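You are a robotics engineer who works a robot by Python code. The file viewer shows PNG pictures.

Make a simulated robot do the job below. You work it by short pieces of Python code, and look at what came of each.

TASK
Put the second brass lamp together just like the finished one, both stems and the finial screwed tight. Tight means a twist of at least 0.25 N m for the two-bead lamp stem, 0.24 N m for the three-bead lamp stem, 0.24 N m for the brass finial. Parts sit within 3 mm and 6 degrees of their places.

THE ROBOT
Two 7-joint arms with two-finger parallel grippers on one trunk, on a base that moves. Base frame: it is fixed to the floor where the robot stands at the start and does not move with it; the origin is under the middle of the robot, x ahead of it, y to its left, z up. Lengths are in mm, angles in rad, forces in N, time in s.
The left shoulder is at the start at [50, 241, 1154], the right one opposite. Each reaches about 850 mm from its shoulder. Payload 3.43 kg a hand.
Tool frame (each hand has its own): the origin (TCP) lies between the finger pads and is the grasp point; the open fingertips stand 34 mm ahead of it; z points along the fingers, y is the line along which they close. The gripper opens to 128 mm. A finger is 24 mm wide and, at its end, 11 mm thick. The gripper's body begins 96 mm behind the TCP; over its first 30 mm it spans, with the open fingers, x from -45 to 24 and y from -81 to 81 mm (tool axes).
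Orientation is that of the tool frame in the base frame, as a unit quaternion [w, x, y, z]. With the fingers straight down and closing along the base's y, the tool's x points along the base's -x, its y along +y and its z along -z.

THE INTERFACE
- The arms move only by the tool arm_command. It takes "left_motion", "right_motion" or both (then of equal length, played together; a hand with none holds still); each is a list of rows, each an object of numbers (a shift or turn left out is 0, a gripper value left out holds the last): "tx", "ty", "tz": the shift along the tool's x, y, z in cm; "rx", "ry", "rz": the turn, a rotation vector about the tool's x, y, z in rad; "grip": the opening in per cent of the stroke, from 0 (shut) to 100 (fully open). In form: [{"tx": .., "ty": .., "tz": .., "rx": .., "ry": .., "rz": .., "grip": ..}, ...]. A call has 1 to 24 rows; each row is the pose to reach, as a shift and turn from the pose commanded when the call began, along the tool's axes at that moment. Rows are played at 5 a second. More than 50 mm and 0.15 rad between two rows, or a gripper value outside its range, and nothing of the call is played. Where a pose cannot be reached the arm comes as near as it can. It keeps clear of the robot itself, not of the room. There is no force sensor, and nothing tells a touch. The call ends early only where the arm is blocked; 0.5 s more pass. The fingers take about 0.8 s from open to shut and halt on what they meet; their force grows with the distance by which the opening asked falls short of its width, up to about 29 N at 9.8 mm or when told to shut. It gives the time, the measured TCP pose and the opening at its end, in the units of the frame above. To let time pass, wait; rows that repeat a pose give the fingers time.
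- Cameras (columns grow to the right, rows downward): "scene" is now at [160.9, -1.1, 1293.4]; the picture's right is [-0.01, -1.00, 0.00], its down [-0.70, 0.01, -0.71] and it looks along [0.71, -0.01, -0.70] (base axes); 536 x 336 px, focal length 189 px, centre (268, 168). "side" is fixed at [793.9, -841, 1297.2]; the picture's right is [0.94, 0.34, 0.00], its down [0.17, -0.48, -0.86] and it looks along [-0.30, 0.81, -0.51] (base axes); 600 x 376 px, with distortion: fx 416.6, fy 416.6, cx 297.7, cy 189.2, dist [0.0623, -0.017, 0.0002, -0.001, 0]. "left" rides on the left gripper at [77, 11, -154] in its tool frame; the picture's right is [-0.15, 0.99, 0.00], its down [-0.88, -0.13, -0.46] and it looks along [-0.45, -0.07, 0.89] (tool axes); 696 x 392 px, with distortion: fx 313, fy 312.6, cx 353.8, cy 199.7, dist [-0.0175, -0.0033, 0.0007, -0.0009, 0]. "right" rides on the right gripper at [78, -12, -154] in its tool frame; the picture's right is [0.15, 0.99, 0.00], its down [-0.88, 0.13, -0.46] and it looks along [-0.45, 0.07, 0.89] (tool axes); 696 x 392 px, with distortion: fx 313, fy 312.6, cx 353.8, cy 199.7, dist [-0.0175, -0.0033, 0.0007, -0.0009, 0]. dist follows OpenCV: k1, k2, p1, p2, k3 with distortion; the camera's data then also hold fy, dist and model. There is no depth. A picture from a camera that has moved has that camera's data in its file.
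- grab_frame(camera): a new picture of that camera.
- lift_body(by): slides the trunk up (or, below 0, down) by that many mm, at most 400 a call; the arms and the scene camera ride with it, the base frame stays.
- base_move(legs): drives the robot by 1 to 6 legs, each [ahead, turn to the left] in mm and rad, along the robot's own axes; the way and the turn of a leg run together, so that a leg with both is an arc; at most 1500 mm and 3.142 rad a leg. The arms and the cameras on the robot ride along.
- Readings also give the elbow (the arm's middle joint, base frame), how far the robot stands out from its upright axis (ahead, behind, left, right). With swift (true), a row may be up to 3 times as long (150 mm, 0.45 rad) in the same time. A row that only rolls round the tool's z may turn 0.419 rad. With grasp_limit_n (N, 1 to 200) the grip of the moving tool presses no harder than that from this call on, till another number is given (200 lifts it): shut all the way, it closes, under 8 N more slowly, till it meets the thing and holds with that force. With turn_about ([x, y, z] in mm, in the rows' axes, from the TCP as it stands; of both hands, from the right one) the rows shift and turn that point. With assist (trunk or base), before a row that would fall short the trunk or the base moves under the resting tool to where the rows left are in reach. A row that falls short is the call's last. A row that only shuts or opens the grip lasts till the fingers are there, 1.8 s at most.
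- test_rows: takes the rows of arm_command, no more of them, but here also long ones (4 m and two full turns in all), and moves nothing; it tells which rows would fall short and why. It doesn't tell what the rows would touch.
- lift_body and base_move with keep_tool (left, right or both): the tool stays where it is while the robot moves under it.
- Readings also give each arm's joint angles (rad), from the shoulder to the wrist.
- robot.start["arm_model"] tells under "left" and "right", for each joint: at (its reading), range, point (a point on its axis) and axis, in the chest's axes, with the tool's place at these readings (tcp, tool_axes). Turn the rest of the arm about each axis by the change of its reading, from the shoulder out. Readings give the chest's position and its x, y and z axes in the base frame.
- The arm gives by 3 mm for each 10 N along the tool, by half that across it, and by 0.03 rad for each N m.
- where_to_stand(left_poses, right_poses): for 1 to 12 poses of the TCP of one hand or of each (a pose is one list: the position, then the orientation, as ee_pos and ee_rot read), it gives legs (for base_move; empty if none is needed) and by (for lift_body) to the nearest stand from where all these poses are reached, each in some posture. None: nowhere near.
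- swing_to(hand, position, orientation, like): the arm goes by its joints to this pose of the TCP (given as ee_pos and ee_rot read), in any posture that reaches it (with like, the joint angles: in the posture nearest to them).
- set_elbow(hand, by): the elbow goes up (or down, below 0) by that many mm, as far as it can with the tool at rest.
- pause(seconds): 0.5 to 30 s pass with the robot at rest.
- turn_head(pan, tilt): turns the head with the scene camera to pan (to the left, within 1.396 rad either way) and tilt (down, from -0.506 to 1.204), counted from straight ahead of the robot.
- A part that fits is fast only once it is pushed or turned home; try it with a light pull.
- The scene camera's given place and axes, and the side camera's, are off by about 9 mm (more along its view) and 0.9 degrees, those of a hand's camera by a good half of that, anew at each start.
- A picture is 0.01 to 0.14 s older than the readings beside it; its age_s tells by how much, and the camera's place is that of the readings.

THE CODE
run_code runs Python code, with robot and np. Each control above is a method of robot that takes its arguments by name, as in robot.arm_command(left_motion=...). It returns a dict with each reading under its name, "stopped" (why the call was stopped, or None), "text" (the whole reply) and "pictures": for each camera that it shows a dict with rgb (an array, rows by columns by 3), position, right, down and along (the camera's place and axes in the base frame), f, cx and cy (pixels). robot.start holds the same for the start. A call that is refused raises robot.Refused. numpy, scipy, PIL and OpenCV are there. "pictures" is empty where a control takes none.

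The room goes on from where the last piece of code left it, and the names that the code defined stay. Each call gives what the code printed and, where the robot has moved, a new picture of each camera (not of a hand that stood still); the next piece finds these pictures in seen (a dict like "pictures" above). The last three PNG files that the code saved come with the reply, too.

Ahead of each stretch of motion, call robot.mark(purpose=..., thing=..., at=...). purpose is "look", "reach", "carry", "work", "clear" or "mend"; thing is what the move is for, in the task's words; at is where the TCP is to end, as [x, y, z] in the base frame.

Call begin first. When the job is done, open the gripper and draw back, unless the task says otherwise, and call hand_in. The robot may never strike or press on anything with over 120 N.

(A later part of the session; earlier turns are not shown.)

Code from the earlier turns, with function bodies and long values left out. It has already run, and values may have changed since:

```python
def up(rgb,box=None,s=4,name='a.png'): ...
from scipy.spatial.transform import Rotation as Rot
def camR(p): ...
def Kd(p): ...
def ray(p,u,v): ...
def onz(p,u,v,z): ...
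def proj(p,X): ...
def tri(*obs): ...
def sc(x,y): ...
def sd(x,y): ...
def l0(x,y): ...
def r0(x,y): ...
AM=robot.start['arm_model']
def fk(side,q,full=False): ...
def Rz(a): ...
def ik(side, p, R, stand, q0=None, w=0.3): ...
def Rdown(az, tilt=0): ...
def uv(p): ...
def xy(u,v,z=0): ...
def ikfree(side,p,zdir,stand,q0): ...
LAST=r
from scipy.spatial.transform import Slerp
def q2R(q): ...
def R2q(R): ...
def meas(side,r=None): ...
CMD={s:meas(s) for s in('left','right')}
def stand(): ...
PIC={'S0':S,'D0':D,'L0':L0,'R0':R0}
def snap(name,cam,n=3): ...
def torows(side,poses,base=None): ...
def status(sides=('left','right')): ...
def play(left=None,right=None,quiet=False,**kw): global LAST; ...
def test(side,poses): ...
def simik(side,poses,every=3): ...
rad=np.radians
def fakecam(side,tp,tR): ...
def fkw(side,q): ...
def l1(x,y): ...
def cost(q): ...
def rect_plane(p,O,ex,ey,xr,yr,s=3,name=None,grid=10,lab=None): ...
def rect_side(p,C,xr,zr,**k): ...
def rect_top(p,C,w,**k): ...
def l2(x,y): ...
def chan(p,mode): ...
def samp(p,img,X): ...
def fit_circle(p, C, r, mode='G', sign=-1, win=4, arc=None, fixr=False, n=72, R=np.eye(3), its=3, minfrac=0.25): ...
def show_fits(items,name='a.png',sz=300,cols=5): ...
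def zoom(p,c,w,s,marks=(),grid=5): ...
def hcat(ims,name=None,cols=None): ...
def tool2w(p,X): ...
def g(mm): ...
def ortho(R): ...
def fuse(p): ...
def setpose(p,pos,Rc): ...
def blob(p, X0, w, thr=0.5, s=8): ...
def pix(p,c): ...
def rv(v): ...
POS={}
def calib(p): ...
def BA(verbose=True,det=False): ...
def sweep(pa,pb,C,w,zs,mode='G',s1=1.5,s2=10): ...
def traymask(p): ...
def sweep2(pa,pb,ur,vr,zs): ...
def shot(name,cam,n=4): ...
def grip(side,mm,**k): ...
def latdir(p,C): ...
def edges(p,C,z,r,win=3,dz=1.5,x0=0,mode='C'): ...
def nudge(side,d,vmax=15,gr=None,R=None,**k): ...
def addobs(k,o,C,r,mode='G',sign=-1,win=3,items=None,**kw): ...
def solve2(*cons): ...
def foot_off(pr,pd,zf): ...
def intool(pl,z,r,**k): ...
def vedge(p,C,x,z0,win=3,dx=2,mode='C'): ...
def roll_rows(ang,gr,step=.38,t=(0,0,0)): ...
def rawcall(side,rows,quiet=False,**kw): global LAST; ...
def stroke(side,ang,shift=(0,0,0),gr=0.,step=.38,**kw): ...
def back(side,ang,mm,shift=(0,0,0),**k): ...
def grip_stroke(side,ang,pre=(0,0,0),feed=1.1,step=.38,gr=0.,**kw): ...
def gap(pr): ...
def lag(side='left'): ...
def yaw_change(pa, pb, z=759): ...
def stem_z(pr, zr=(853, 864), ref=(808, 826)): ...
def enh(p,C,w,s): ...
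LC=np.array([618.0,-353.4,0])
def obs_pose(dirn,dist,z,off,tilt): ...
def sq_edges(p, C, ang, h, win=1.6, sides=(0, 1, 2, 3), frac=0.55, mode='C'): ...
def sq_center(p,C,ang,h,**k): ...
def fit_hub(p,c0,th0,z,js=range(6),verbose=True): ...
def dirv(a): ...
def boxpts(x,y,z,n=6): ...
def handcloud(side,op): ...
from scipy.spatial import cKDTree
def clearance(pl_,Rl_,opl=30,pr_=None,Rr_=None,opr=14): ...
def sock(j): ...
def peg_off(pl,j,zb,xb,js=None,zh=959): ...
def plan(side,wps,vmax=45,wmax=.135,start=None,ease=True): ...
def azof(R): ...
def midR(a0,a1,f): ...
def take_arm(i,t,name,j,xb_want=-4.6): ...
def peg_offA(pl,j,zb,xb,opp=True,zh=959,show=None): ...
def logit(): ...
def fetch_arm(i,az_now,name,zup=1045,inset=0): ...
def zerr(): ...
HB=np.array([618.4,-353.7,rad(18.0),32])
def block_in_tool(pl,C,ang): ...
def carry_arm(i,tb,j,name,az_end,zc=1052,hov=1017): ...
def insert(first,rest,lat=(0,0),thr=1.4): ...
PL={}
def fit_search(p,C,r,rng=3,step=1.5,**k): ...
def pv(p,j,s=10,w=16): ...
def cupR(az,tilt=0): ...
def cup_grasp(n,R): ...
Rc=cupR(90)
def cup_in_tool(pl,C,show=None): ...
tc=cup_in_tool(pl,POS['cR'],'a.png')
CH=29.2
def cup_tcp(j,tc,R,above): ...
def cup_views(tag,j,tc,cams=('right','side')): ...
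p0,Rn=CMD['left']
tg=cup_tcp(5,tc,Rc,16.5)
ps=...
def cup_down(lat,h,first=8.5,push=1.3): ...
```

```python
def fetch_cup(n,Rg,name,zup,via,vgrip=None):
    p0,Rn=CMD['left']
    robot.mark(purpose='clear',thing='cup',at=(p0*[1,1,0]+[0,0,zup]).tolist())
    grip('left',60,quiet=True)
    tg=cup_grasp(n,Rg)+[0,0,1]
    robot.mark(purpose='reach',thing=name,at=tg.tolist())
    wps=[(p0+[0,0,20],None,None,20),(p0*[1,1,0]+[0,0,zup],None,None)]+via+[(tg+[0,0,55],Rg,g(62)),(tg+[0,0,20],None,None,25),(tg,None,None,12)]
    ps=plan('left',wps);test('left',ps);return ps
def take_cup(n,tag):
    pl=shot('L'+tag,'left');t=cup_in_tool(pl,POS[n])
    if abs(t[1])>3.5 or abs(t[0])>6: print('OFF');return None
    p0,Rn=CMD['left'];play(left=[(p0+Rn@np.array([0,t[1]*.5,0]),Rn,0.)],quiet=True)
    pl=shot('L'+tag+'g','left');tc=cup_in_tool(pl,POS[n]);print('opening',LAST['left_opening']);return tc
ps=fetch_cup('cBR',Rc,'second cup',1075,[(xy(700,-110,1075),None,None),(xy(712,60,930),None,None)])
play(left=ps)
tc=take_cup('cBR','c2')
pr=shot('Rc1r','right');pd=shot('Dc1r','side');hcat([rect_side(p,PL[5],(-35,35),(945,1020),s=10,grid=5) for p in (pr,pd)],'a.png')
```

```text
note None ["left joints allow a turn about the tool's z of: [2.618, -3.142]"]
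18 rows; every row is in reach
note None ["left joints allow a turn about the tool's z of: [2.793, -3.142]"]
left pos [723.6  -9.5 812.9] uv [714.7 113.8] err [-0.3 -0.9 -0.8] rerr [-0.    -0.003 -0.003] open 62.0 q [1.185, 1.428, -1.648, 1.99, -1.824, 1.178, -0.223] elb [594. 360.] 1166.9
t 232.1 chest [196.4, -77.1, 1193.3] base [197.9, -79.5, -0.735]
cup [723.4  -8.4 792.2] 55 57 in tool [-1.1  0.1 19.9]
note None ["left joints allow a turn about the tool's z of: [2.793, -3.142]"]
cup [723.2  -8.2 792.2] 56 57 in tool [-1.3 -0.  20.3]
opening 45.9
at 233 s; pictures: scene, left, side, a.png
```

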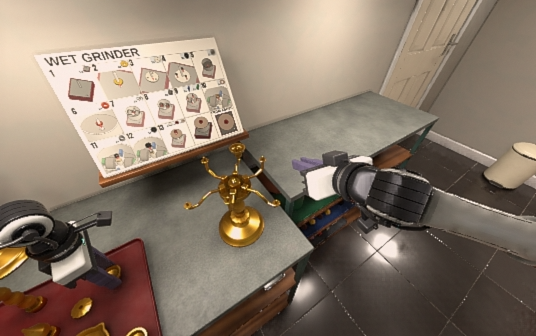

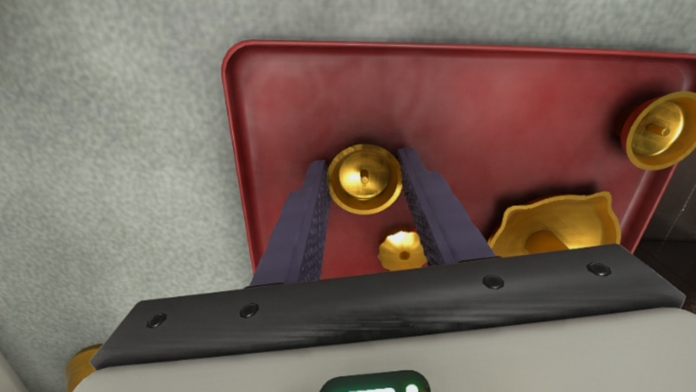

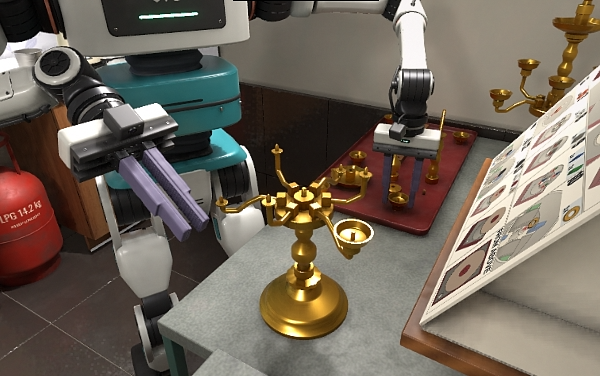

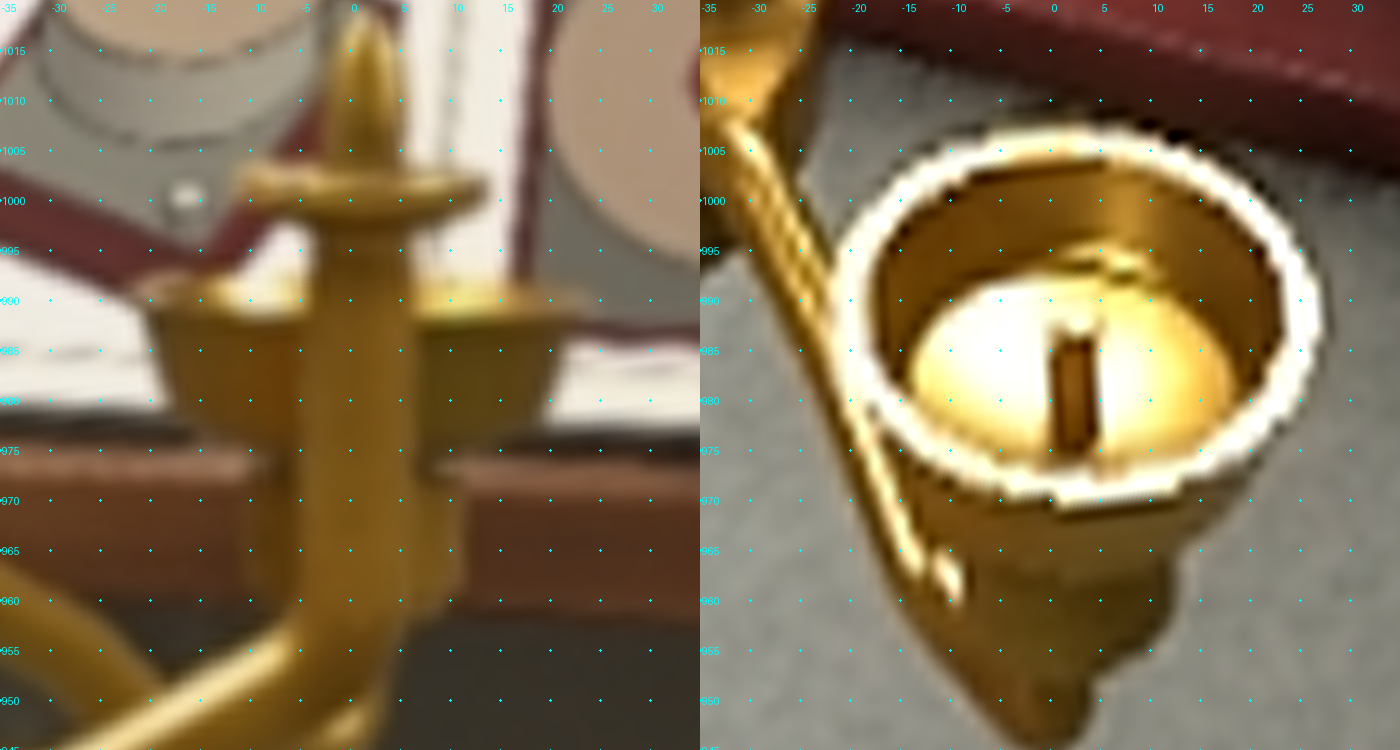

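```python
p0,Rn=CMD['left'];tg=cup_tcp(4,tc,Rc,17)
robot.mark(purpose='carry',thing='second cup onto its arm',at=(tg-[0,0,17]).tolist())
ps=plan('left',[(p0+[0,0,20],None,None,12),(p0+[0,0,70],None,None,35),(xy(700,0,1000),None,None),(xy(685,-120,1092),None,None),(tg*[1,1,0]+[0,0,1098],None,None),(tg+[0,0,8],None,None,14),(tg,None,None,4)],vmax=44)
test('left',ps);play(left=ps)
pl,(pr,pd)=cup_views('c2h',4,tc)
```

```text
20 rows; every row is in reach
note None ["left joints allow a turn about the tool's z of: [2.967, -2.967]"]
left pos [ 600.2 -439.1 1076.7] uv [ 666.2 -330.5] err [-0.3  0.2 -0.5] rerr [-0.    -0.003  0.003] open 45.9 q [1.791, 0.024, -1.529, 0.949, -1.422, 1.737, 0.11] elb [628. -35.] 1259.8
t 238.0 chest [197.5, -76.4, 1192.0] base [198.0, -79.5, -0.735]
cup [ 600.3 -438.4 1056.2] 48 57 in tool [-1.4 -0.  20.3]
cup-pin [-0.1 -0.4 16.3]
 plate 3 [468. 173.] [-1.3 -0.6  0. ] 47
 plate 5 [247. 161.] [ 0.5 -3.7  0. ] 24
at 238 s; pictures: scene, left, side, a.png
```

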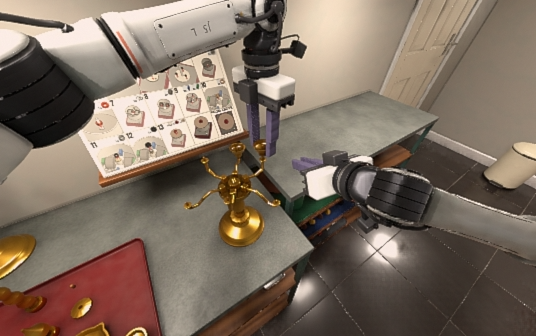

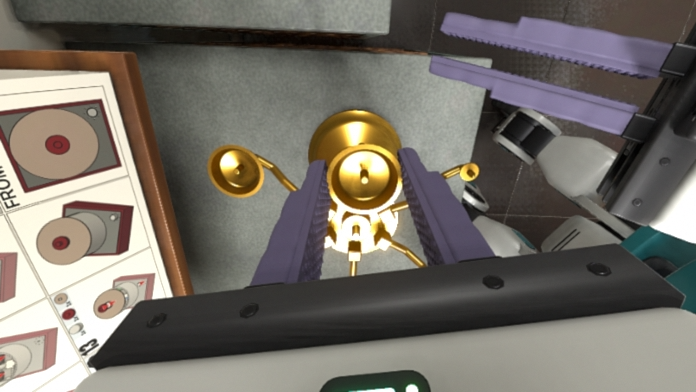

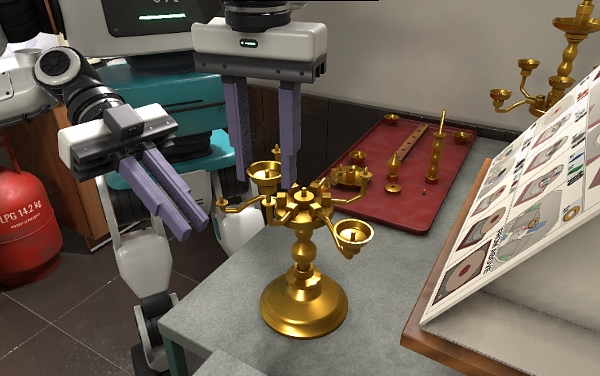

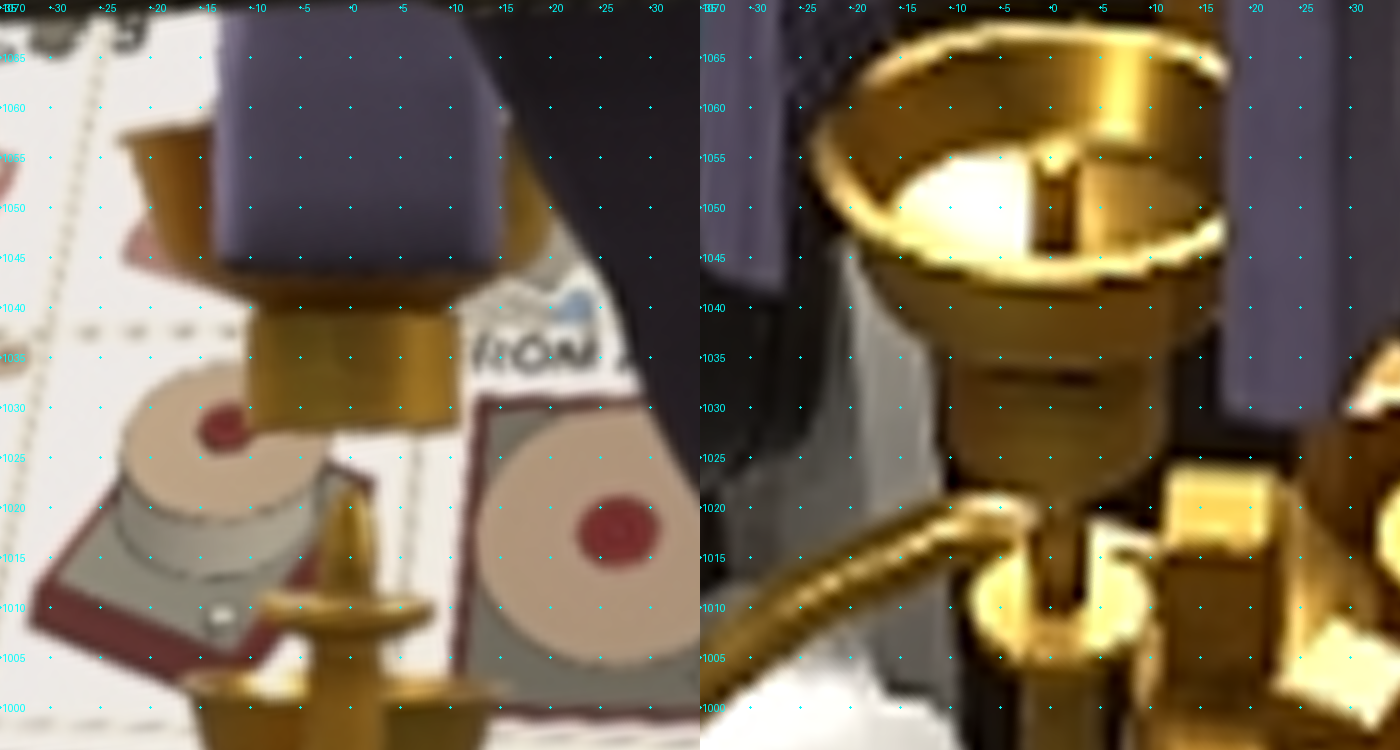

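```python
ok=cup_down((0.15,0.45),17.0,first=9.5,push=1.0)
pl,(pr,pd)=cup_views('c2d',4,tc)
```

```text
note None ["left joints allow a turn about the tool's z of: [2.967, -2.967]"]
z 1065.6 zerr -0.5 -2.1
note None ["left joints allow a turn about the tool's z of: [3.142, -2.967]"]
left pos [ 600.3 -438.5 1059.1] uv [ 666.2 -329.9] err [-0.3  0.4 -1.7] rerr [-0.    -0.003  0.003] open 45.9 q [1.765, 0.038, -1.539, 0.986, -1.435, 1.709, 0.129] elb [631. -35.] 1252.7
t 240.5 chest [197.5, -76.3, 1192.0] base [198.0, -79.5, -0.735]
went 17.6 of 17.0
cup [ 600.2 -437.  1039.1] 49 57 in tool [-1.4 -0.  20.3]
cup-pin [-0.3  1.1 -0.8]
 plate 3 [474. 178.] [-0.  -0.2  0. ] 47
 plate 5 [241. 166.] [ 2.1 -3.8  0. ] 23
at 241 s; pictures: scene, left, side, a.png
```

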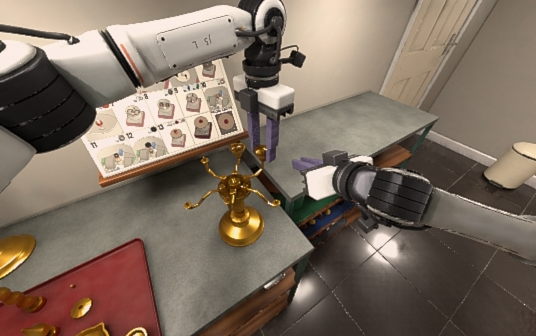

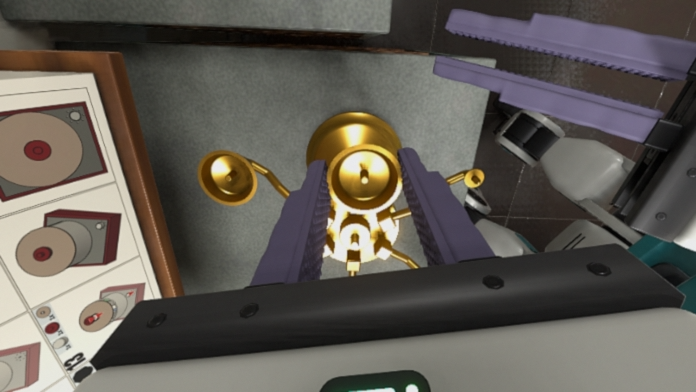

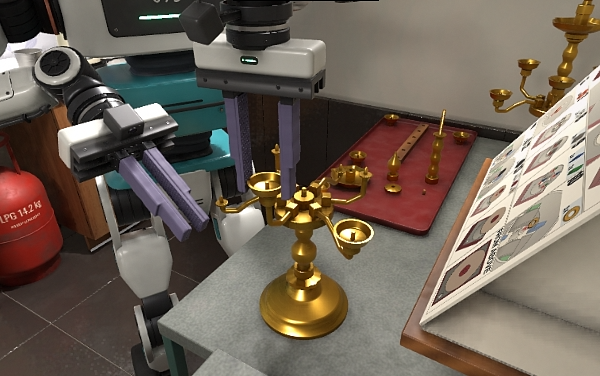

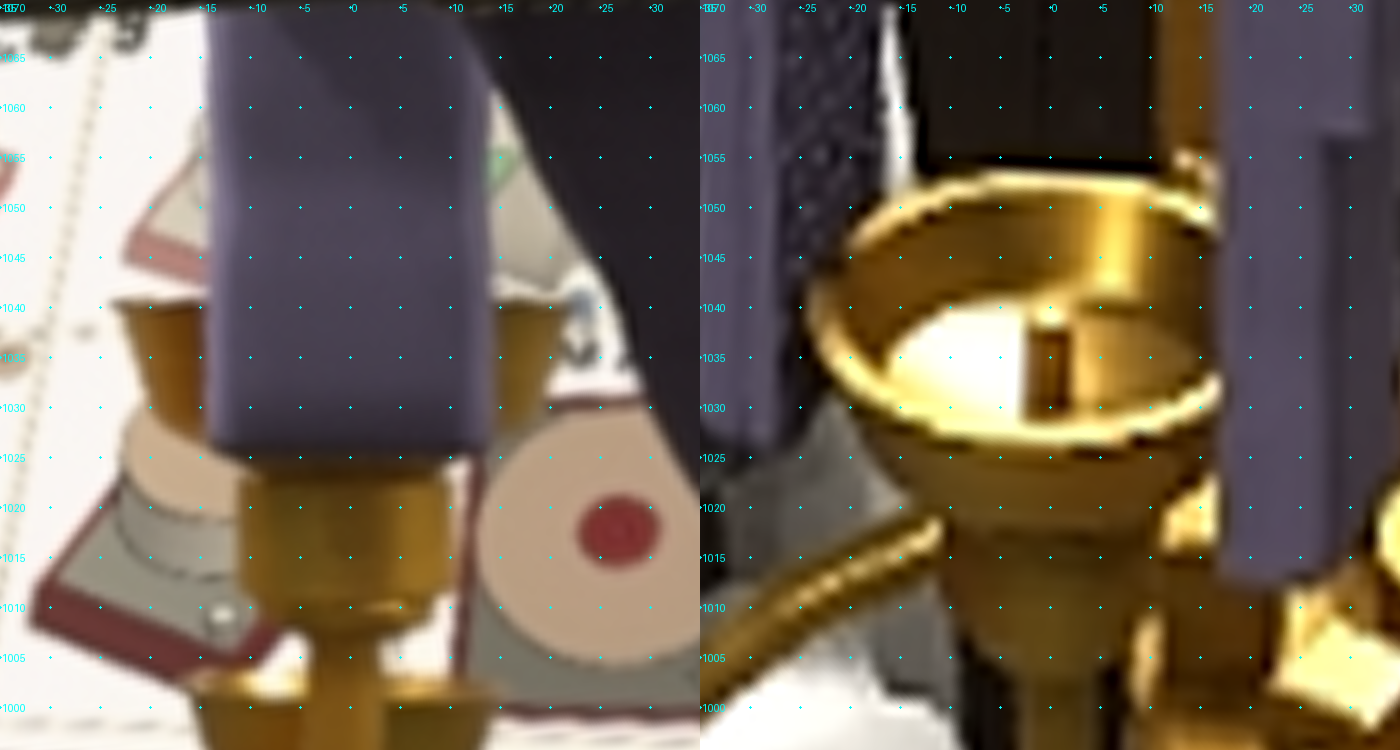

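```python
Rc3=cupR(70)
ps=fetch_cup('cBL',Rc3,'third cup',1095,[(xy(665,-120,1092),None,None),(xy(660,270,1010),midR(90,70,.6),None),(xy(725,490,915),Rc3,None)])
simik('left',ps,5)
```

```text
note None ["left joints allow a turn about the tool's z of: [3.142, -2.967]"]
27 rows; every row is in reach
0 [ 666 -330] 1070 0.0 [ 1.78  0.03 -1.53  0.96 -1.42  1.73  0.11] [629 -35] 1257
5 [ 665 -144] 1092 0.0 [ 1.81  0.65 -1.45  1.74 -1.33  1.8   0.3 ] [682 147] 1256
10 [662  74] 1051 0.0 [ 1.78  1.42 -1.44  2.23 -1.33  1.82 -0.1 ] [595 357] 1208
15 [666 290] 1001 0.0 [ 1.74  2.08 -1.51  2.13 -1.53  1.79 -1.01] [415 443] 1170
20 [724 488] 915 0.0 [ 1.75  2.05 -1.76  1.38 -1.64  1.53 -1.84] [427 441] 1166
25 [760 548] 817 0.0 [ 1.93  1.74 -2.44  0.78 -1.23  1.17 -2.19] [516 412] 1163
26 [760 548] 813 0.0 [ 1.94  1.73 -2.48  0.77 -1.2   1.16 -2.2 ] [518 411] 1163
at 241 s; pictures: scene, left, side
```

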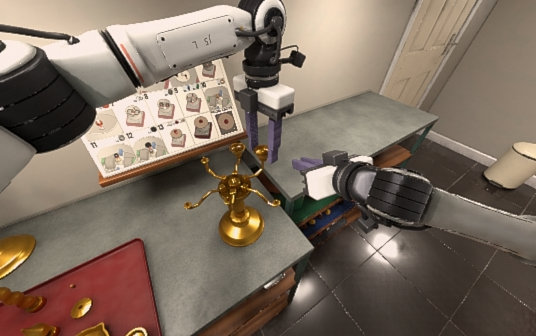

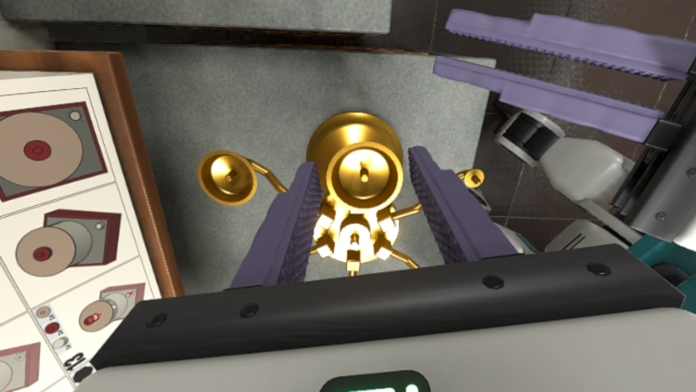

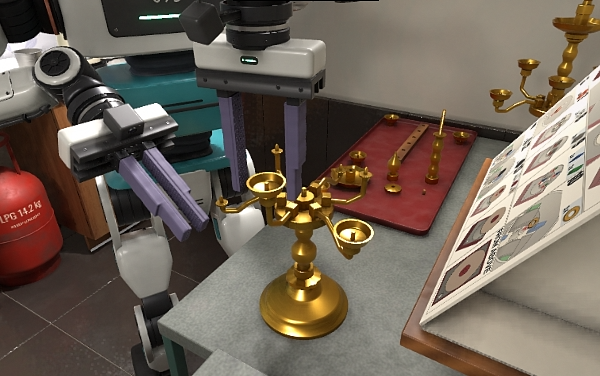

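```python
play(left=ps)
tc=take_cup('cBL','c3')
```

```text
note None ["left joints allow a turn about the tool's z of: [2.269, -3.491]"]
note None ["left joints allow a turn about the tool's z of: [0.698, -5.236]"]
left pos [842.  408.7 812.8] uv [760.1 546.1] err [-0.9 -2.7 -0.9] rerr [-0.    -0.003  0.001] open 61.7 q [1.677, 1.707, -2.318, 0.792, -1.096, 1.117, -2.204] elb [524. 411.] 1170.2
t 248.2 chest [196.1, -76.6, 1187.1] base [198.0, -79.5, -0.735]
cup [842.2 411.  792.2] 57 57 in tool [-2.4  0.8 20.4]
note None ["left joints allow a turn about the tool's z of: [0.698, -5.236]"]
cup [842.3 410.8 792.2] 56 57 in tool [-2.3  0.  19.7]
opening 44.9
at 249 s; pictures: scene, left, side
```

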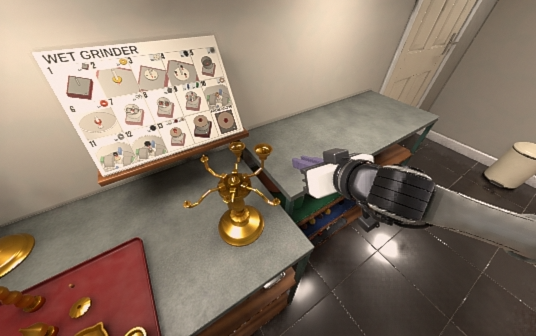

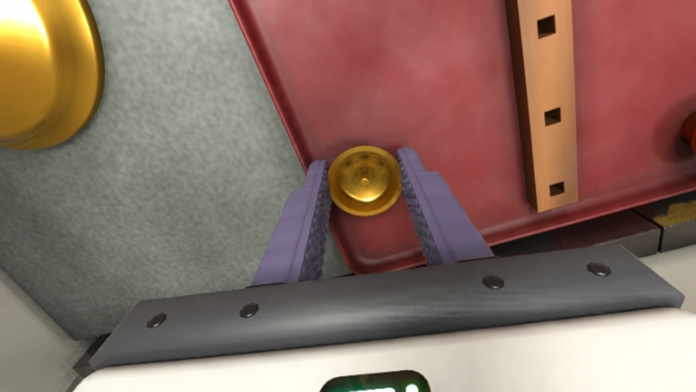

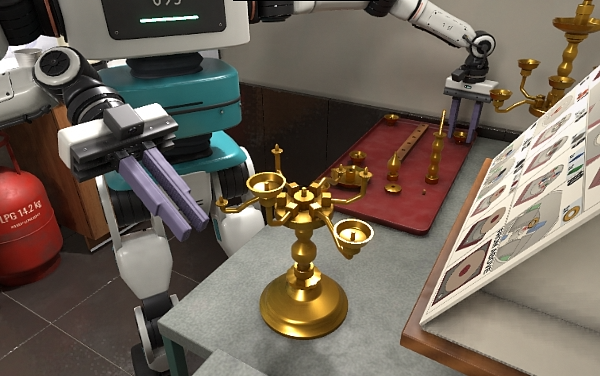

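```python
p0,Rn=CMD['left'];tg=cup_tcp(0,tc,Rc3,17)
robot.mark(purpose='carry',thing='third cup onto its arm',at=(tg-[0,0,17]).tolist())
ps=plan('left',[(p0+[0,0,20],None,None,12),(p0+[0,0,55],None,None,35),(xy(720,485,925),None,None),(xy(662,290,1020),None,None),(xy(700,-60,1090),None,None),(tg*[1,1,0]+[0,0,1098],None,None),(tg+[0,0,8],None,None,14),(tg,None,None,4)],vmax=44)
test('left',ps);play(left=ps)
pl,(pr,pd)=cup_views('c3h',0,tc)
```

```text
26 rows; every row is in reach
note None ["left joints allow a turn about the tool's z of: [2.269, -3.665]"]
note None ["left joints allow a turn about the tool's z of: [2.618, -3.316]"]
left pos [ 698.7 -328.2 1075.3] uv [ 744.4 -204.5] err [-0.9  1.  -1.3] rerr [-0.    -0.003  0.001] open 44.9 q [1.785, 0.445, -1.513, 1.272, -1.429, 1.77, -0.335] elb [679.  82.] 1246.0
t 255.2 chest [196.9, -75.7, 1186.7] base [198.0, -79.5, -0.735]
cup [ 699.9 -326.6 1056.1] 56 57 in tool [-2.  -0.1 19.7]
cup-pin [-0.5  0.4 16.2]
 plate 1 [456. 192.] [-0.7  0.3  0. ] 32
 plate 2 [565. 101.] [-0.3 -1.1  0. ] 47
 plate 5 [287.  27.] [0.2 0.6 0. ] 27
at 255 s; pictures: scene, left, side, a.png
```

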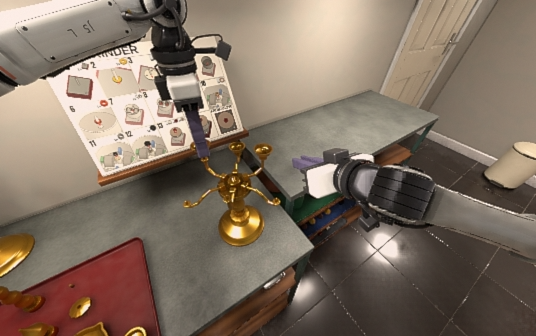

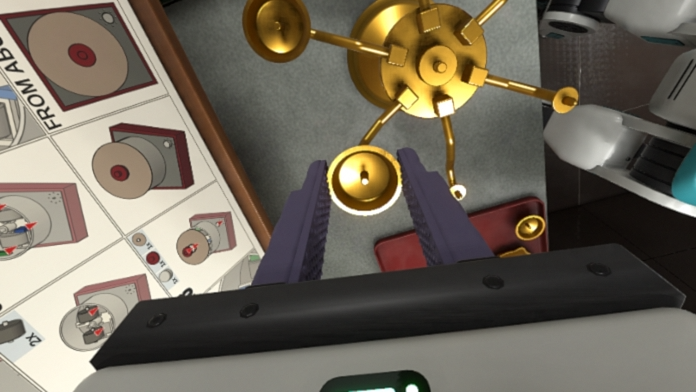

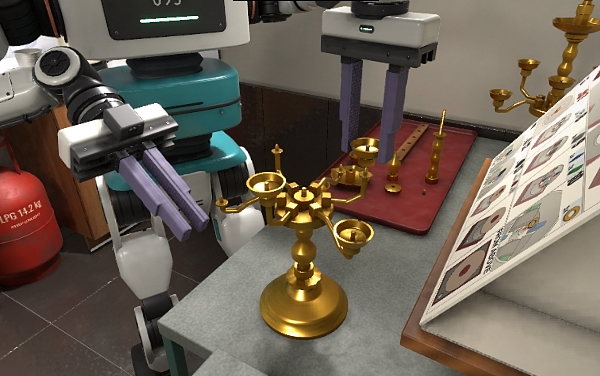

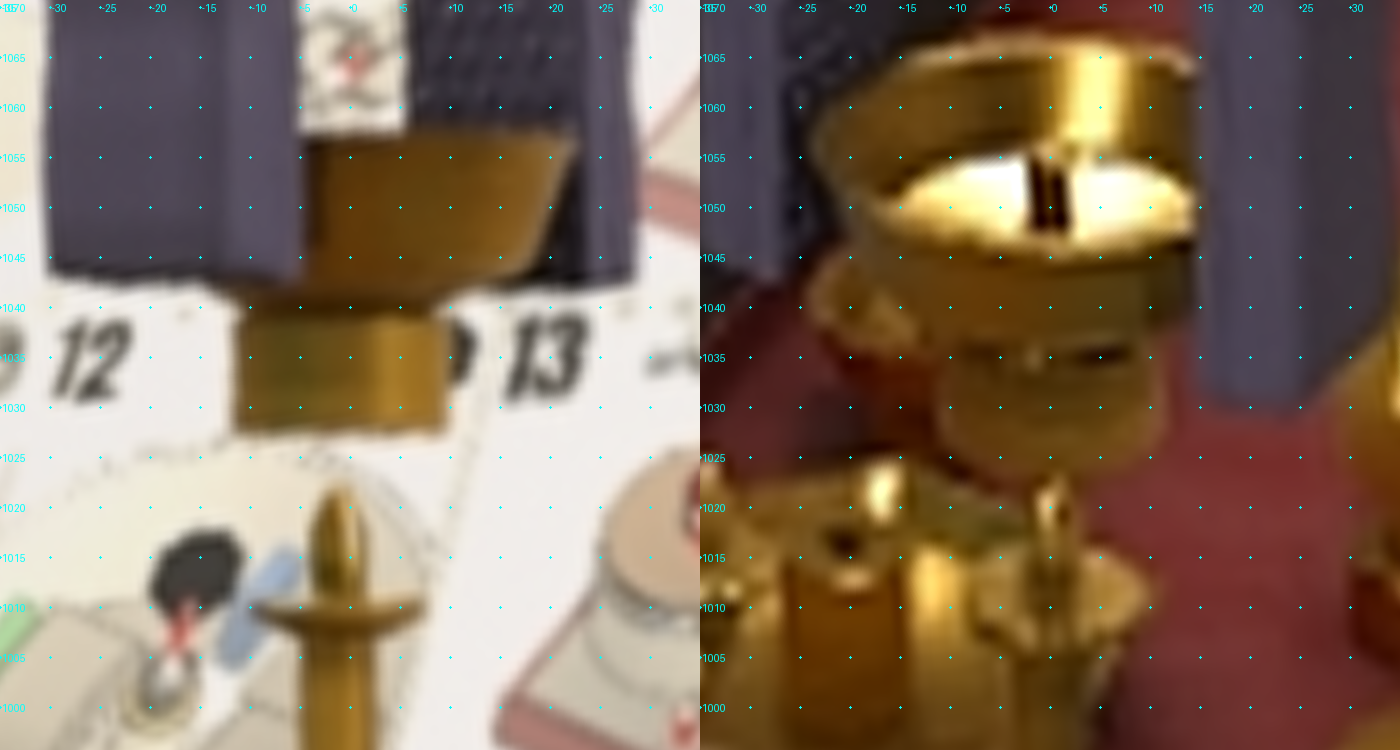

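```python
ok=cup_down((0.45,0.15),16.8,first=9.5,push=1.0)
pl,(pr,pd)=cup_views('c3d',0,tc)
```

```text
note None ["left joints allow a turn about the tool's z of: [2.618, -3.316]"]
z 1067.0 zerr -1.3 -0.1
note None ["left joints allow a turn about the tool's z of: [2.618, -3.316]"]
left pos [ 699.6 -327.2 1058.8] uv [ 745.1 -203.3] err [-0.4  1.9  1.2] rerr [-0.002 -0.004  0.001] open 44.9 q [1.759, 0.454, -1.524, 1.292, -1.447, 1.74, -0.33] elb [678.  82.] 1241.8
t 257.5 chest [196.8, -75.6, 1186.8] base [198.0, -79.4, -0.735]
went 16.5 of 16.8
cup [ 701.  -326.  1038.9] 54 57 in tool [-2.  -0.  19.7]
cup-pin [ 0.6  1.  -1. ]
 plate 1 [463. 200.] [-0.5  0.6  0. ] 33
 plate 2 [582. 105.] [ 0.4 -0.5  0. ] 43
 plate 5 [284.  24.] [ 0.2 -2.6  0. ] 26
at 258 s; pictures: scene, left, side, a.png
```

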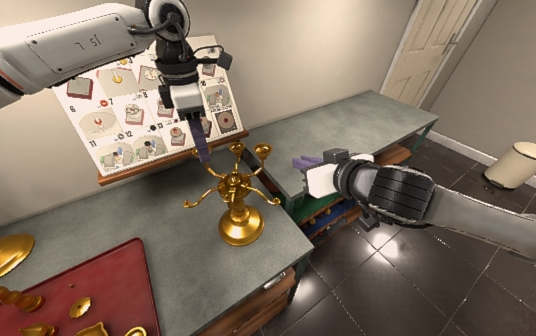

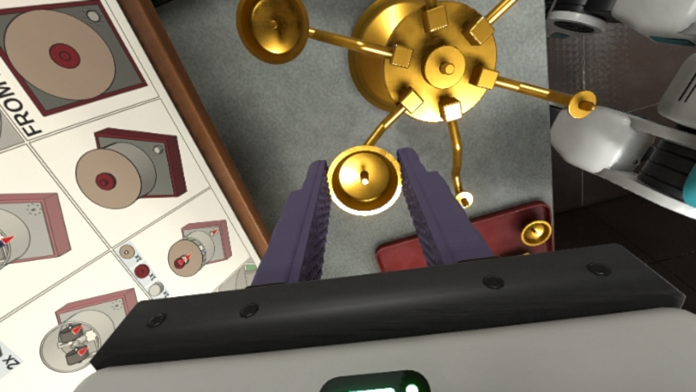

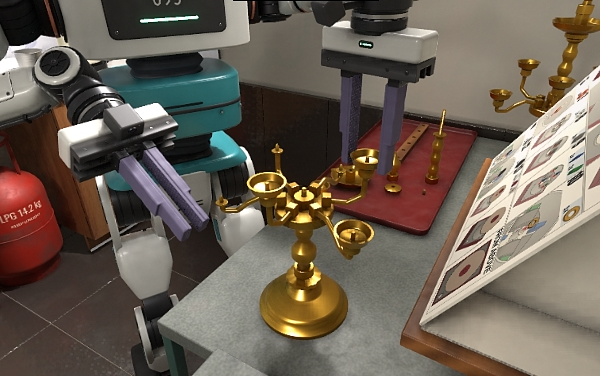

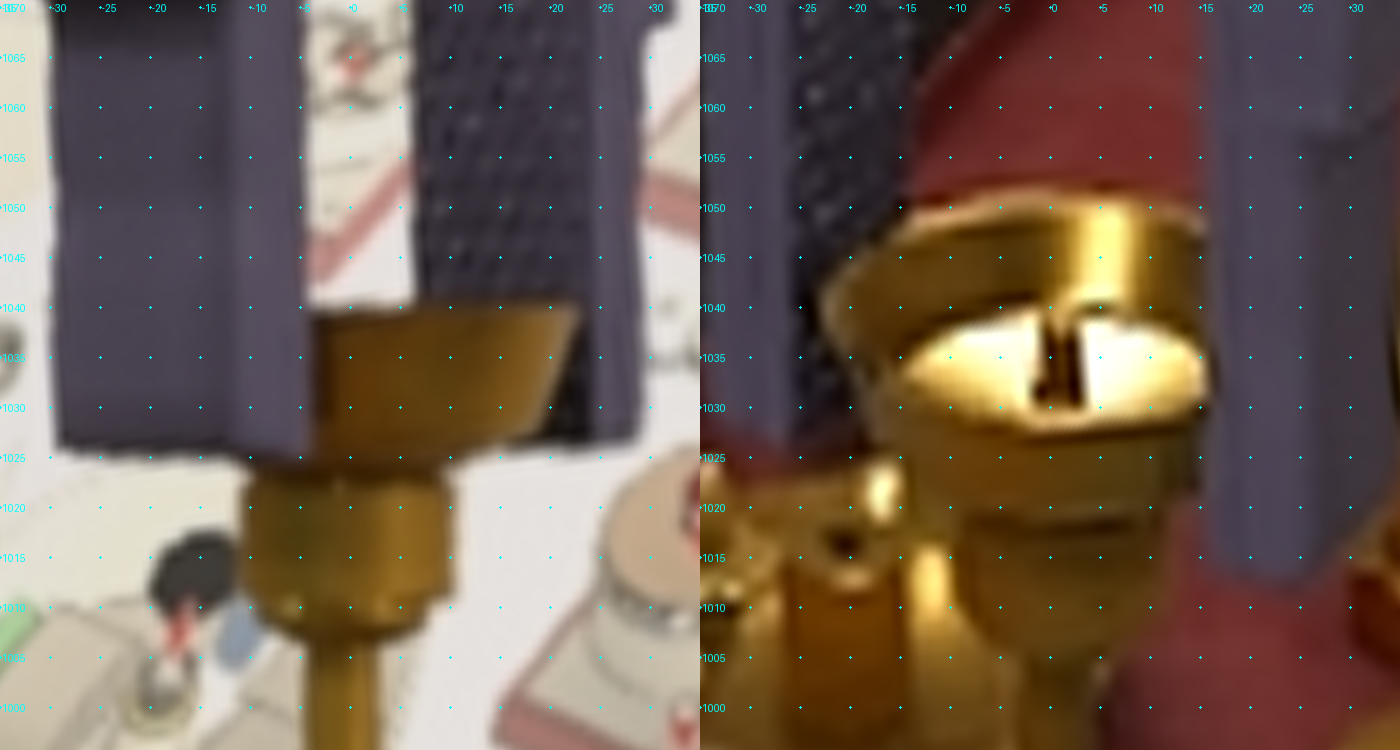

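```python
for az in (20,50,80,110,140,170,200,230):
    print(az,[clearance(PL[3]+[0,0,dz],cupR(az),60) for dz in (48,80,120)])
pR,RR_=CMD['right'];print(pR,np.degrees(azof(RR_)),RR_.round(2),pR+RR_@[0,0,34])
```

```text
20 [5, 22, 20]
50 [11, 23, 22]
80 [4, 9, 9]
110 [4, 2, 4]
140 [3, 8, 7]
170 [8, 14, 11]
200 [4, 20, 20]
230 [2, 13, 22]
[ 510.8 -495.5 1015.4] -21.000000000000004 [[-0.5  0.4  0.8]
 [ 0.2  0.9 -0.3]
 [-0.9 -0.  -0.5]] [ 538.3 -506.1  998.4]
at 258 s; pictures: none, as the robot has not moved
```

```python
pr=PIC['Rc3d'];pd=PIC['Dc3d']
hcat([rect_side(pr,LC,(-70,70),(820,1000),s=5,grid=10),rect_side(pd,LC,(-70,70),(820,1000),s=5,grid=10)],'a.png')
q0=np.array(LAST['right_joint angles']);print(np.round(AM['right']['range'],2).tolist())
for dirn in (215,225,233,240):
    for tilt in (75,82,90):
        R=Rdown(rad(dirn-180),rad(tilt));p=LC+[0,0,876]-R@np.array([0,0,15.])
        q,e,el=ik('right',p,R,stand(),q0)
        with np.printoptions(precision=2,suppress=True): print(dirn,tilt,round(e,1),q,el.round())
```

```text
[[-1.15, 2.97], [-0.4, 2.57], [-2.57, 2.57], [0.03, 2.51], [-2.86, 2.86], [-2.01, 2.01], [-3.0, 3.0]]
215 75 0.0 [ 1.19  0.55 -1.84  1.51 -2.83 -0.32 -2.3 ] [ 163. -565. 1081.]
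215 82 0.0 [ 1.06  0.54 -1.72  1.43 -2.83 -0.44 -2.39] [ 153. -554. 1048.]
215 90 0.0 [ 0.93  0.5  -1.61  1.32 -2.83 -0.6  -2.48] [ 150. -536. 1017.]
225 75 0.0 [ 1.32  0.45 -2.01  1.32 -2.83 -0.6  -2.23] [ 198. -560. 1107.]
225 82 0.0 [ 1.19  0.44 -1.9   1.23 -2.83 -0.71 -2.3 ] [ 191. -552. 1075.]
225 90 0.0 [ 1.07  0.41 -1.79  1.11 -2.83 -0.86 -2.36] [ 190. -536. 1042.]
233 75 0.0 [ 1.37  0.34 -2.11  1.13 -2.83 -0.83 -2.19] [ 228. -547. 1116.]
233 82 0.0 [ 1.25  0.34 -2.01  1.03 -2.83 -0.94 -2.24] [ 223. -539. 1085.]
233 90 0.0 [ 1.13  0.29 -1.91  0.89 -2.83 -1.09 -2.28] [ 225. -522. 1051.]
240 75 0.0 [ 1.37  0.24 -2.18  0.94 -2.83 -1.05 -2.16] [ 254. -529. 1115.]
240 82 0.0 [ 1.26  0.22 -2.09  0.81 -2.83 -1.17 -2.19] [ 253. -519. 1084.]
240 90 0.0 [ 1.13  0.15 -1.98  0.6  -2.83 -1.34 -2.21] [ 258. -495. 1049.]
at 258 s; pictures: a.png
```

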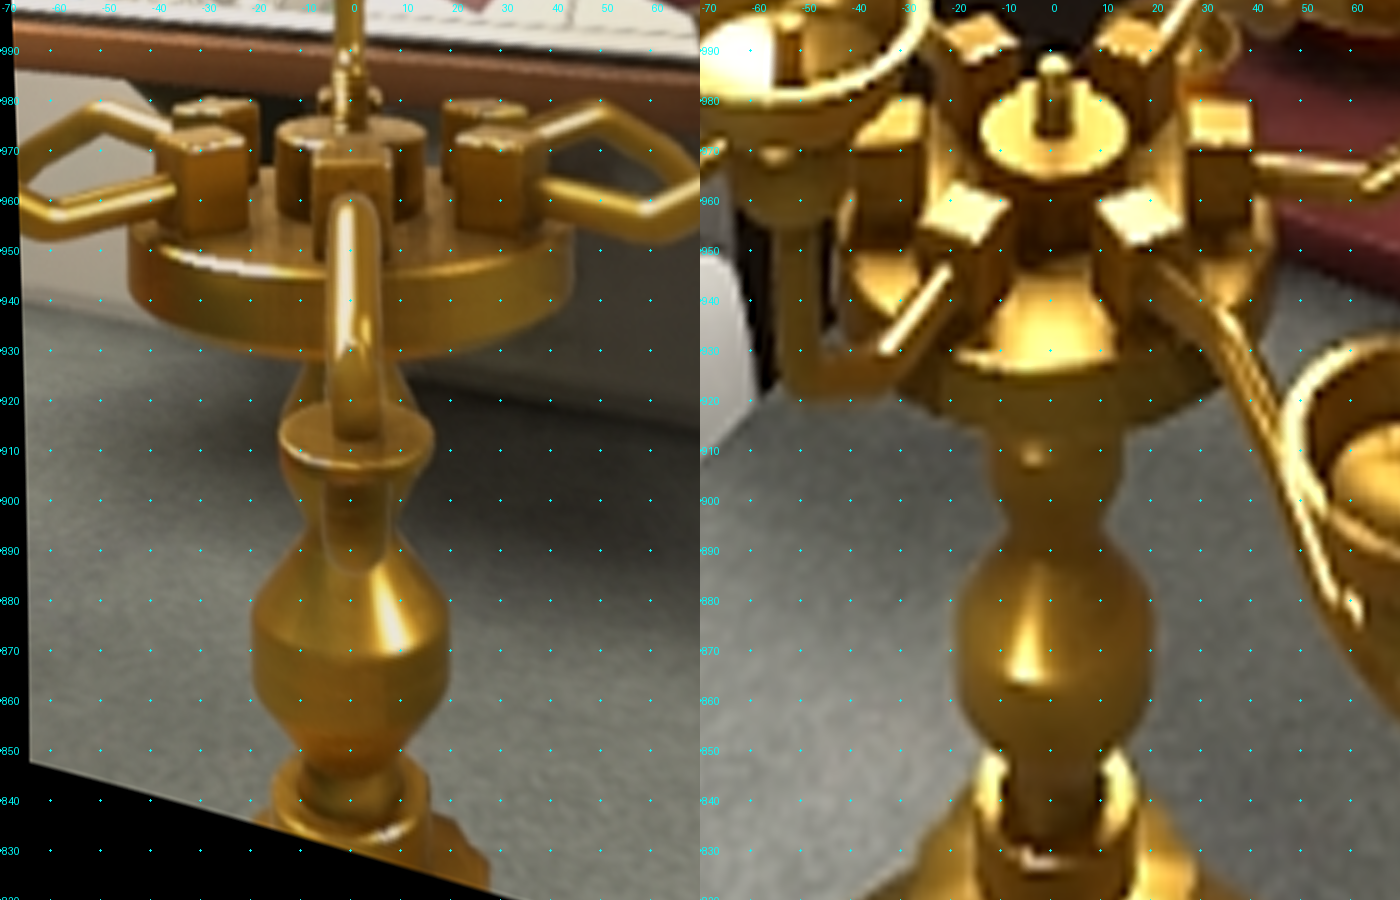

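```python
def lampcloud(cups=range(6),top=988):
    P=[];c=np.array([HB[0],HB[1],0.])
    def ring(C,r,n=36): return [C+r*dirv(a) for a in np.linspace(0,2*np.pi,n,endpoint=False)]
    for z,r in [(762,66),(785,55),(800,35),(820,28),(838,15),(850,10),(866,20),(880,20),(895,9),(912,14),(930,10),(940,35),(946,43),(958,43),(976,38),(top,4)]: P+=ring(c+[0,0,z],r,60)
    for j in range(6):
        a=HB[2]+j*np.pi/3;pl_=[(38,968),(66,961),(86,985),(86,1011)] if j%2==0 else [(38,968),(58,975),(100,943),(120,943),(120,961)]
        for (r0,z0),(r1,z1) in zip(pl_,pl_[1:]):
            for f in np.linspace(0,1,12):
                for dz in(-4,4): P+=ring(c+dirv(a)*(r0+f*(r1-r0))+[0,0,z0+f*(z1-z0)+dz],4,6)
        for dz,r in ([(0,11),(12,11),(18,20),(29,24.3)] if j in cups else [(0,9),(12,2)]): P+=ring(PL[j]+[0,0,dz],r)
    return np.array(P)
def lampclear(side,ps,cloud):
    T=cKDTree(cloud);return [int(T.query(handcloud(side,gg*1.28)@R.T+p)[0].min()) for p,R,gg in ps]
RS=Rdown(rad(52),rad(88));pS=np.array([HB[0],HB[1],873.])-RS@np.array([0,0,17.])
Rc4=cupR(80)
print([clearance(PL[3]+[0,0,dz],Rc4,60,pS,RS,40) for dz in (48,80,120)])
POS['cFL']=np.array(POS['cFL'],float)
ps=fetch_cup('cFL',Rc4,'fourth cup',1095,[(xy(700,-90,1092),None,None),(xy(640,270,1000),midR(70,80,.6),None),(xy(548,550,915),Rc4,None)])
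ps=[(p+[0,0,2.*min(1,max(0,(i-len(ps)+7)/3))],R,gg) for i,(p,R,gg) in enumerate(ps)]
simik('left',ps,5)
```

```text
[53, 85, 125]
note None ["left joints allow a turn about the tool's z of: [2.618, -3.316]"]
26 rows; every row is in reach
0 [ 745 -205] 1067 0.0 [ 1.77  0.44 -1.52  1.27 -1.44  1.76 -0.34] [678  82] 1245
5 [691 -38] 1078 0.0 [ 1.81  0.99 -1.45  1.93 -1.33  1.83 -0.19] [663 249] 1233
10 [656 170] 1025 0.0 [ 1.78  1.77 -1.46  2.28 -1.39  1.83 -0.58] [506 418] 1179
15 [605 375] 968 0.0 [ 1.75  2.41 -1.55  2.13 -1.61  1.76 -1.34] [316 438] 1148
20 [541 567] 896 0.0 [ 1.51  2.51 -1.76  1.55 -1.51  1.35 -1.99] [281 431] 1197
25 [533 591] 815 0.0 [ 1.67  2.46 -1.98  1.36 -1.57  1.21 -2.09] [299 434] 1156
at 258 s; pictures: scene, left, side
```

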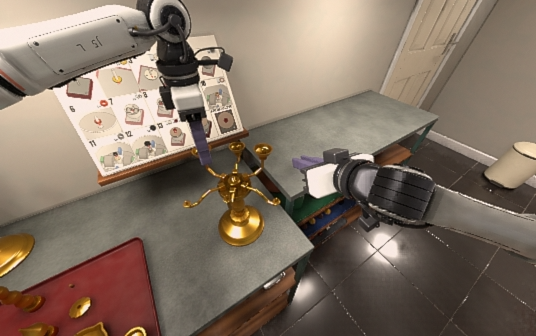

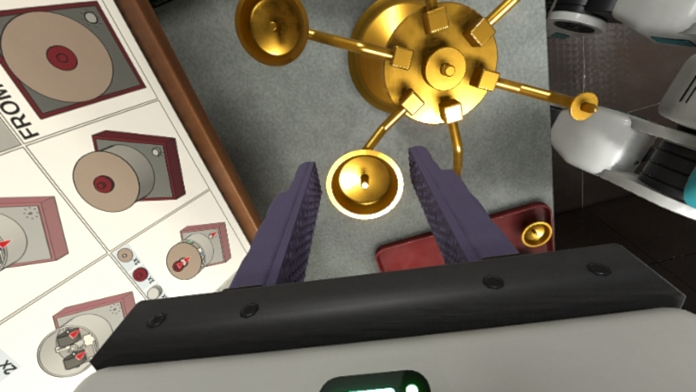

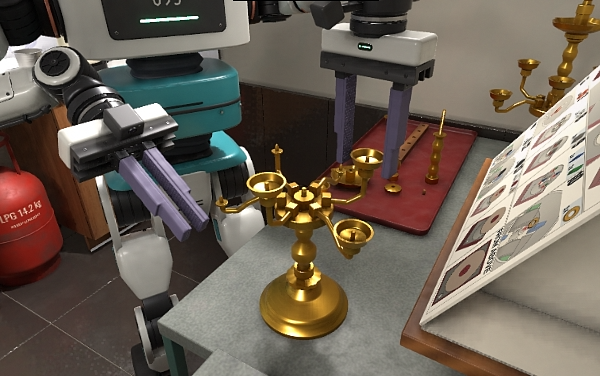

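```python
play(left=ps)
tc=take_cup('cFL','c4')
```

```text
note None ["left joints allow a turn about the tool's z of: [2.094, -3.84]"]
note None ["left joints allow a turn about the tool's z of: [0.873, -5.061]"]
left pos [626.2 493.5 816.1] uv [533.1 592.9] err [0.1 1.4 0.4] rerr [-0.001  0.002 -0.004] open 61.8 q [1.778, 2.489, -1.932, 1.351, -1.684, 1.311, -2.107] elb [293. 427.] 1133.6
t 264.7 chest [196.4, -76.5, 1187.2] base [197.9, -79.5, -0.735]
cup [626.2 492.6 792.2] 55 57 in tool [ 0.1 -0.5 23.9]
note None ["left joints allow a turn about the tool's z of: [0.873, -5.061]"]
cup [626.6 492.2 792.2] 57 57 in tool [-0.1  0.  23.3]
opening 45.3
at 266 s; pictures: scene, left, side
```

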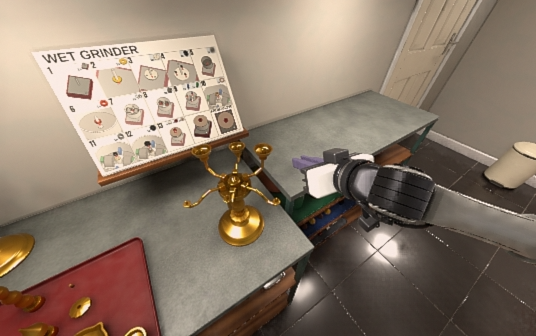

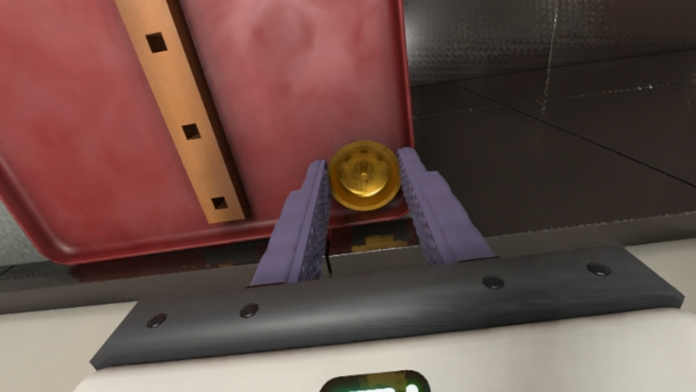

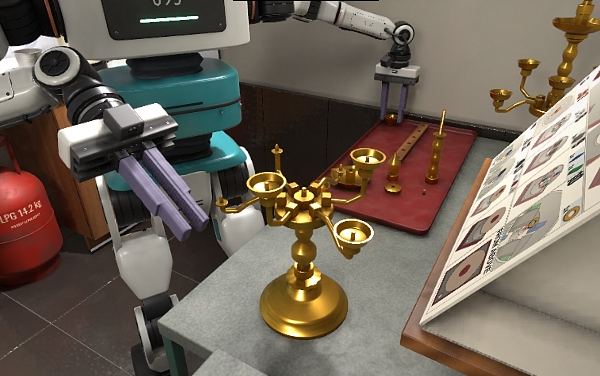

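```python
pR,RR_=CMD['right'];zS=RS[:,2]
mid=Slerp([0,1],Rot.from_matrix([RR_,RS]))
psR=plan('right',[(pS-165*zS+[0,0,55],mid(.55).as_matrix(),g(40)),(pS-115*zS+[0,0,2],RS,g(64)),(pS-35*zS,None,None,35),(pS,None,None,14)],vmax=40,wmax=.13)
test('right',psR);simik('right',psR,3);print(lampclear('right',psR,lampcloud((0,4,5))));print(lampclear('right',psR[-1:],lampcloud()))
```

```text
17 rows; every row is in reach
0 [ 587 -401] 1008 0.0 [ 0.92  0.86 -1.1   2.29 -2.76  1.1  -2.16] [ 149 -555] 1062
3 [ 585 -402] 966 0.0 [ 0.8   1.04 -1.14  2.09 -2.45  0.36 -2.6 ] [  90 -559] 1073
6 [ 586 -397] 926 0.0 [ 1.32  0.97 -1.92  1.71 -2.69 -0.44 -2.32] [ 144 -577] 1132
9 [ 601 -369] 892 0.0 [ 1.23  0.67 -1.96  1.19 -2.82 -1.01 -2.27] [ 226 -548] 1094
12 [ 637 -302] 875 0.0 [ 1.18  0.41 -1.97  0.96 -2.81 -1.12 -2.29] [ 288 -504] 1067
15 [ 659 -261] 873 0.0 [ 1.16  0.32 -1.95  0.94 -2.8  -1.05 -2.3 ] [ 307 -485] 1060
16 [ 661 -258] 873 0.0 [ 1.16  0.31 -1.95  0.94 -2.8  -1.04 -2.3 ] [ 308 -483] 1060
[53, 56, 59, 61, 63, 60, 53, 44, 39, 41, 48, 48, 14, 5, 4, 3, 0]
[0]
at 266 s; pictures: scene, side
```

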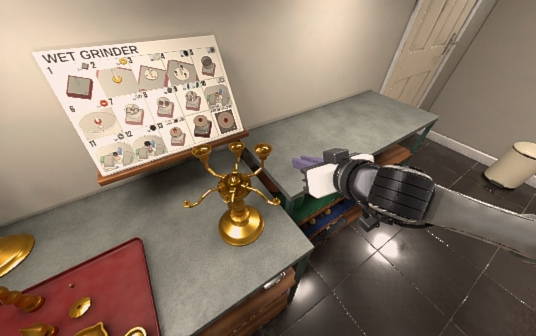

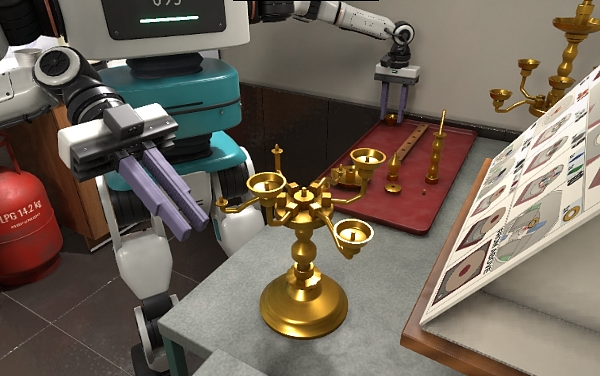

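```python
cl=lampcloud();cl=cl[~((np.hypot(cl[:,0]-HB[0],cl[:,1]-HB[1])<21)&(cl[:,2]<935))]
c_=lampclear('right',psR,cl);print(c_)
if min(c_[6:])>=20:
    robot.mark(purpose='reach',thing='two-bead lamp stem, to hold the lamp',at=pS.tolist())
    play(right=psR)
    pr=shot('Rs0','right');pd=shot('Ds0','side')
    hcat([rect_side(pr,LC,(-70,70),(820,1000),s=5,grid=10),rect_side(pd,LC,(-70,70),(820,1000),s=5,grid=10)],'a.png')
```

```text
[53, 51, 52, 52, 54, 56, 53, 44, 39, 41, 48, 50, 43, 38, 27, 20, 18]
at 266 s; pictures: none, as the robot has not moved
```

```python
robot.mark(purpose='reach',thing='two-bead lamp stem, to hold the lamp',at=pS.tolist())
play(right=psR)
pr=shot('Rs0','right');pd=shot('Ds0','side')
hcat([rect_side(pr,LC,(-70,70),(820,1000),s=5,grid=10),rect_side(pd,LC,(-70,70),(820,1000),s=5,grid=10)],'a.png')
```

```text
note None ["right joints allow a turn about the tool's z of: [5.411, -0.698]"]
right pos [ 607.7 -369.   873.6] uv [ 661.6 -260.2] err [-0.2 -1.9  0. ] rerr [-0.     0.003  0.001] open 64.1 q [1.197, 0.284, -2.066, 0.916, -2.677, -1.072, -2.351] elb [ 316. -480.] 1072.1
t 269.8 chest [197.2, -76.2, 1191.9] base [197.9, -79.5, -0.735]
at 270 s; pictures: scene, right, side, a.png
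```

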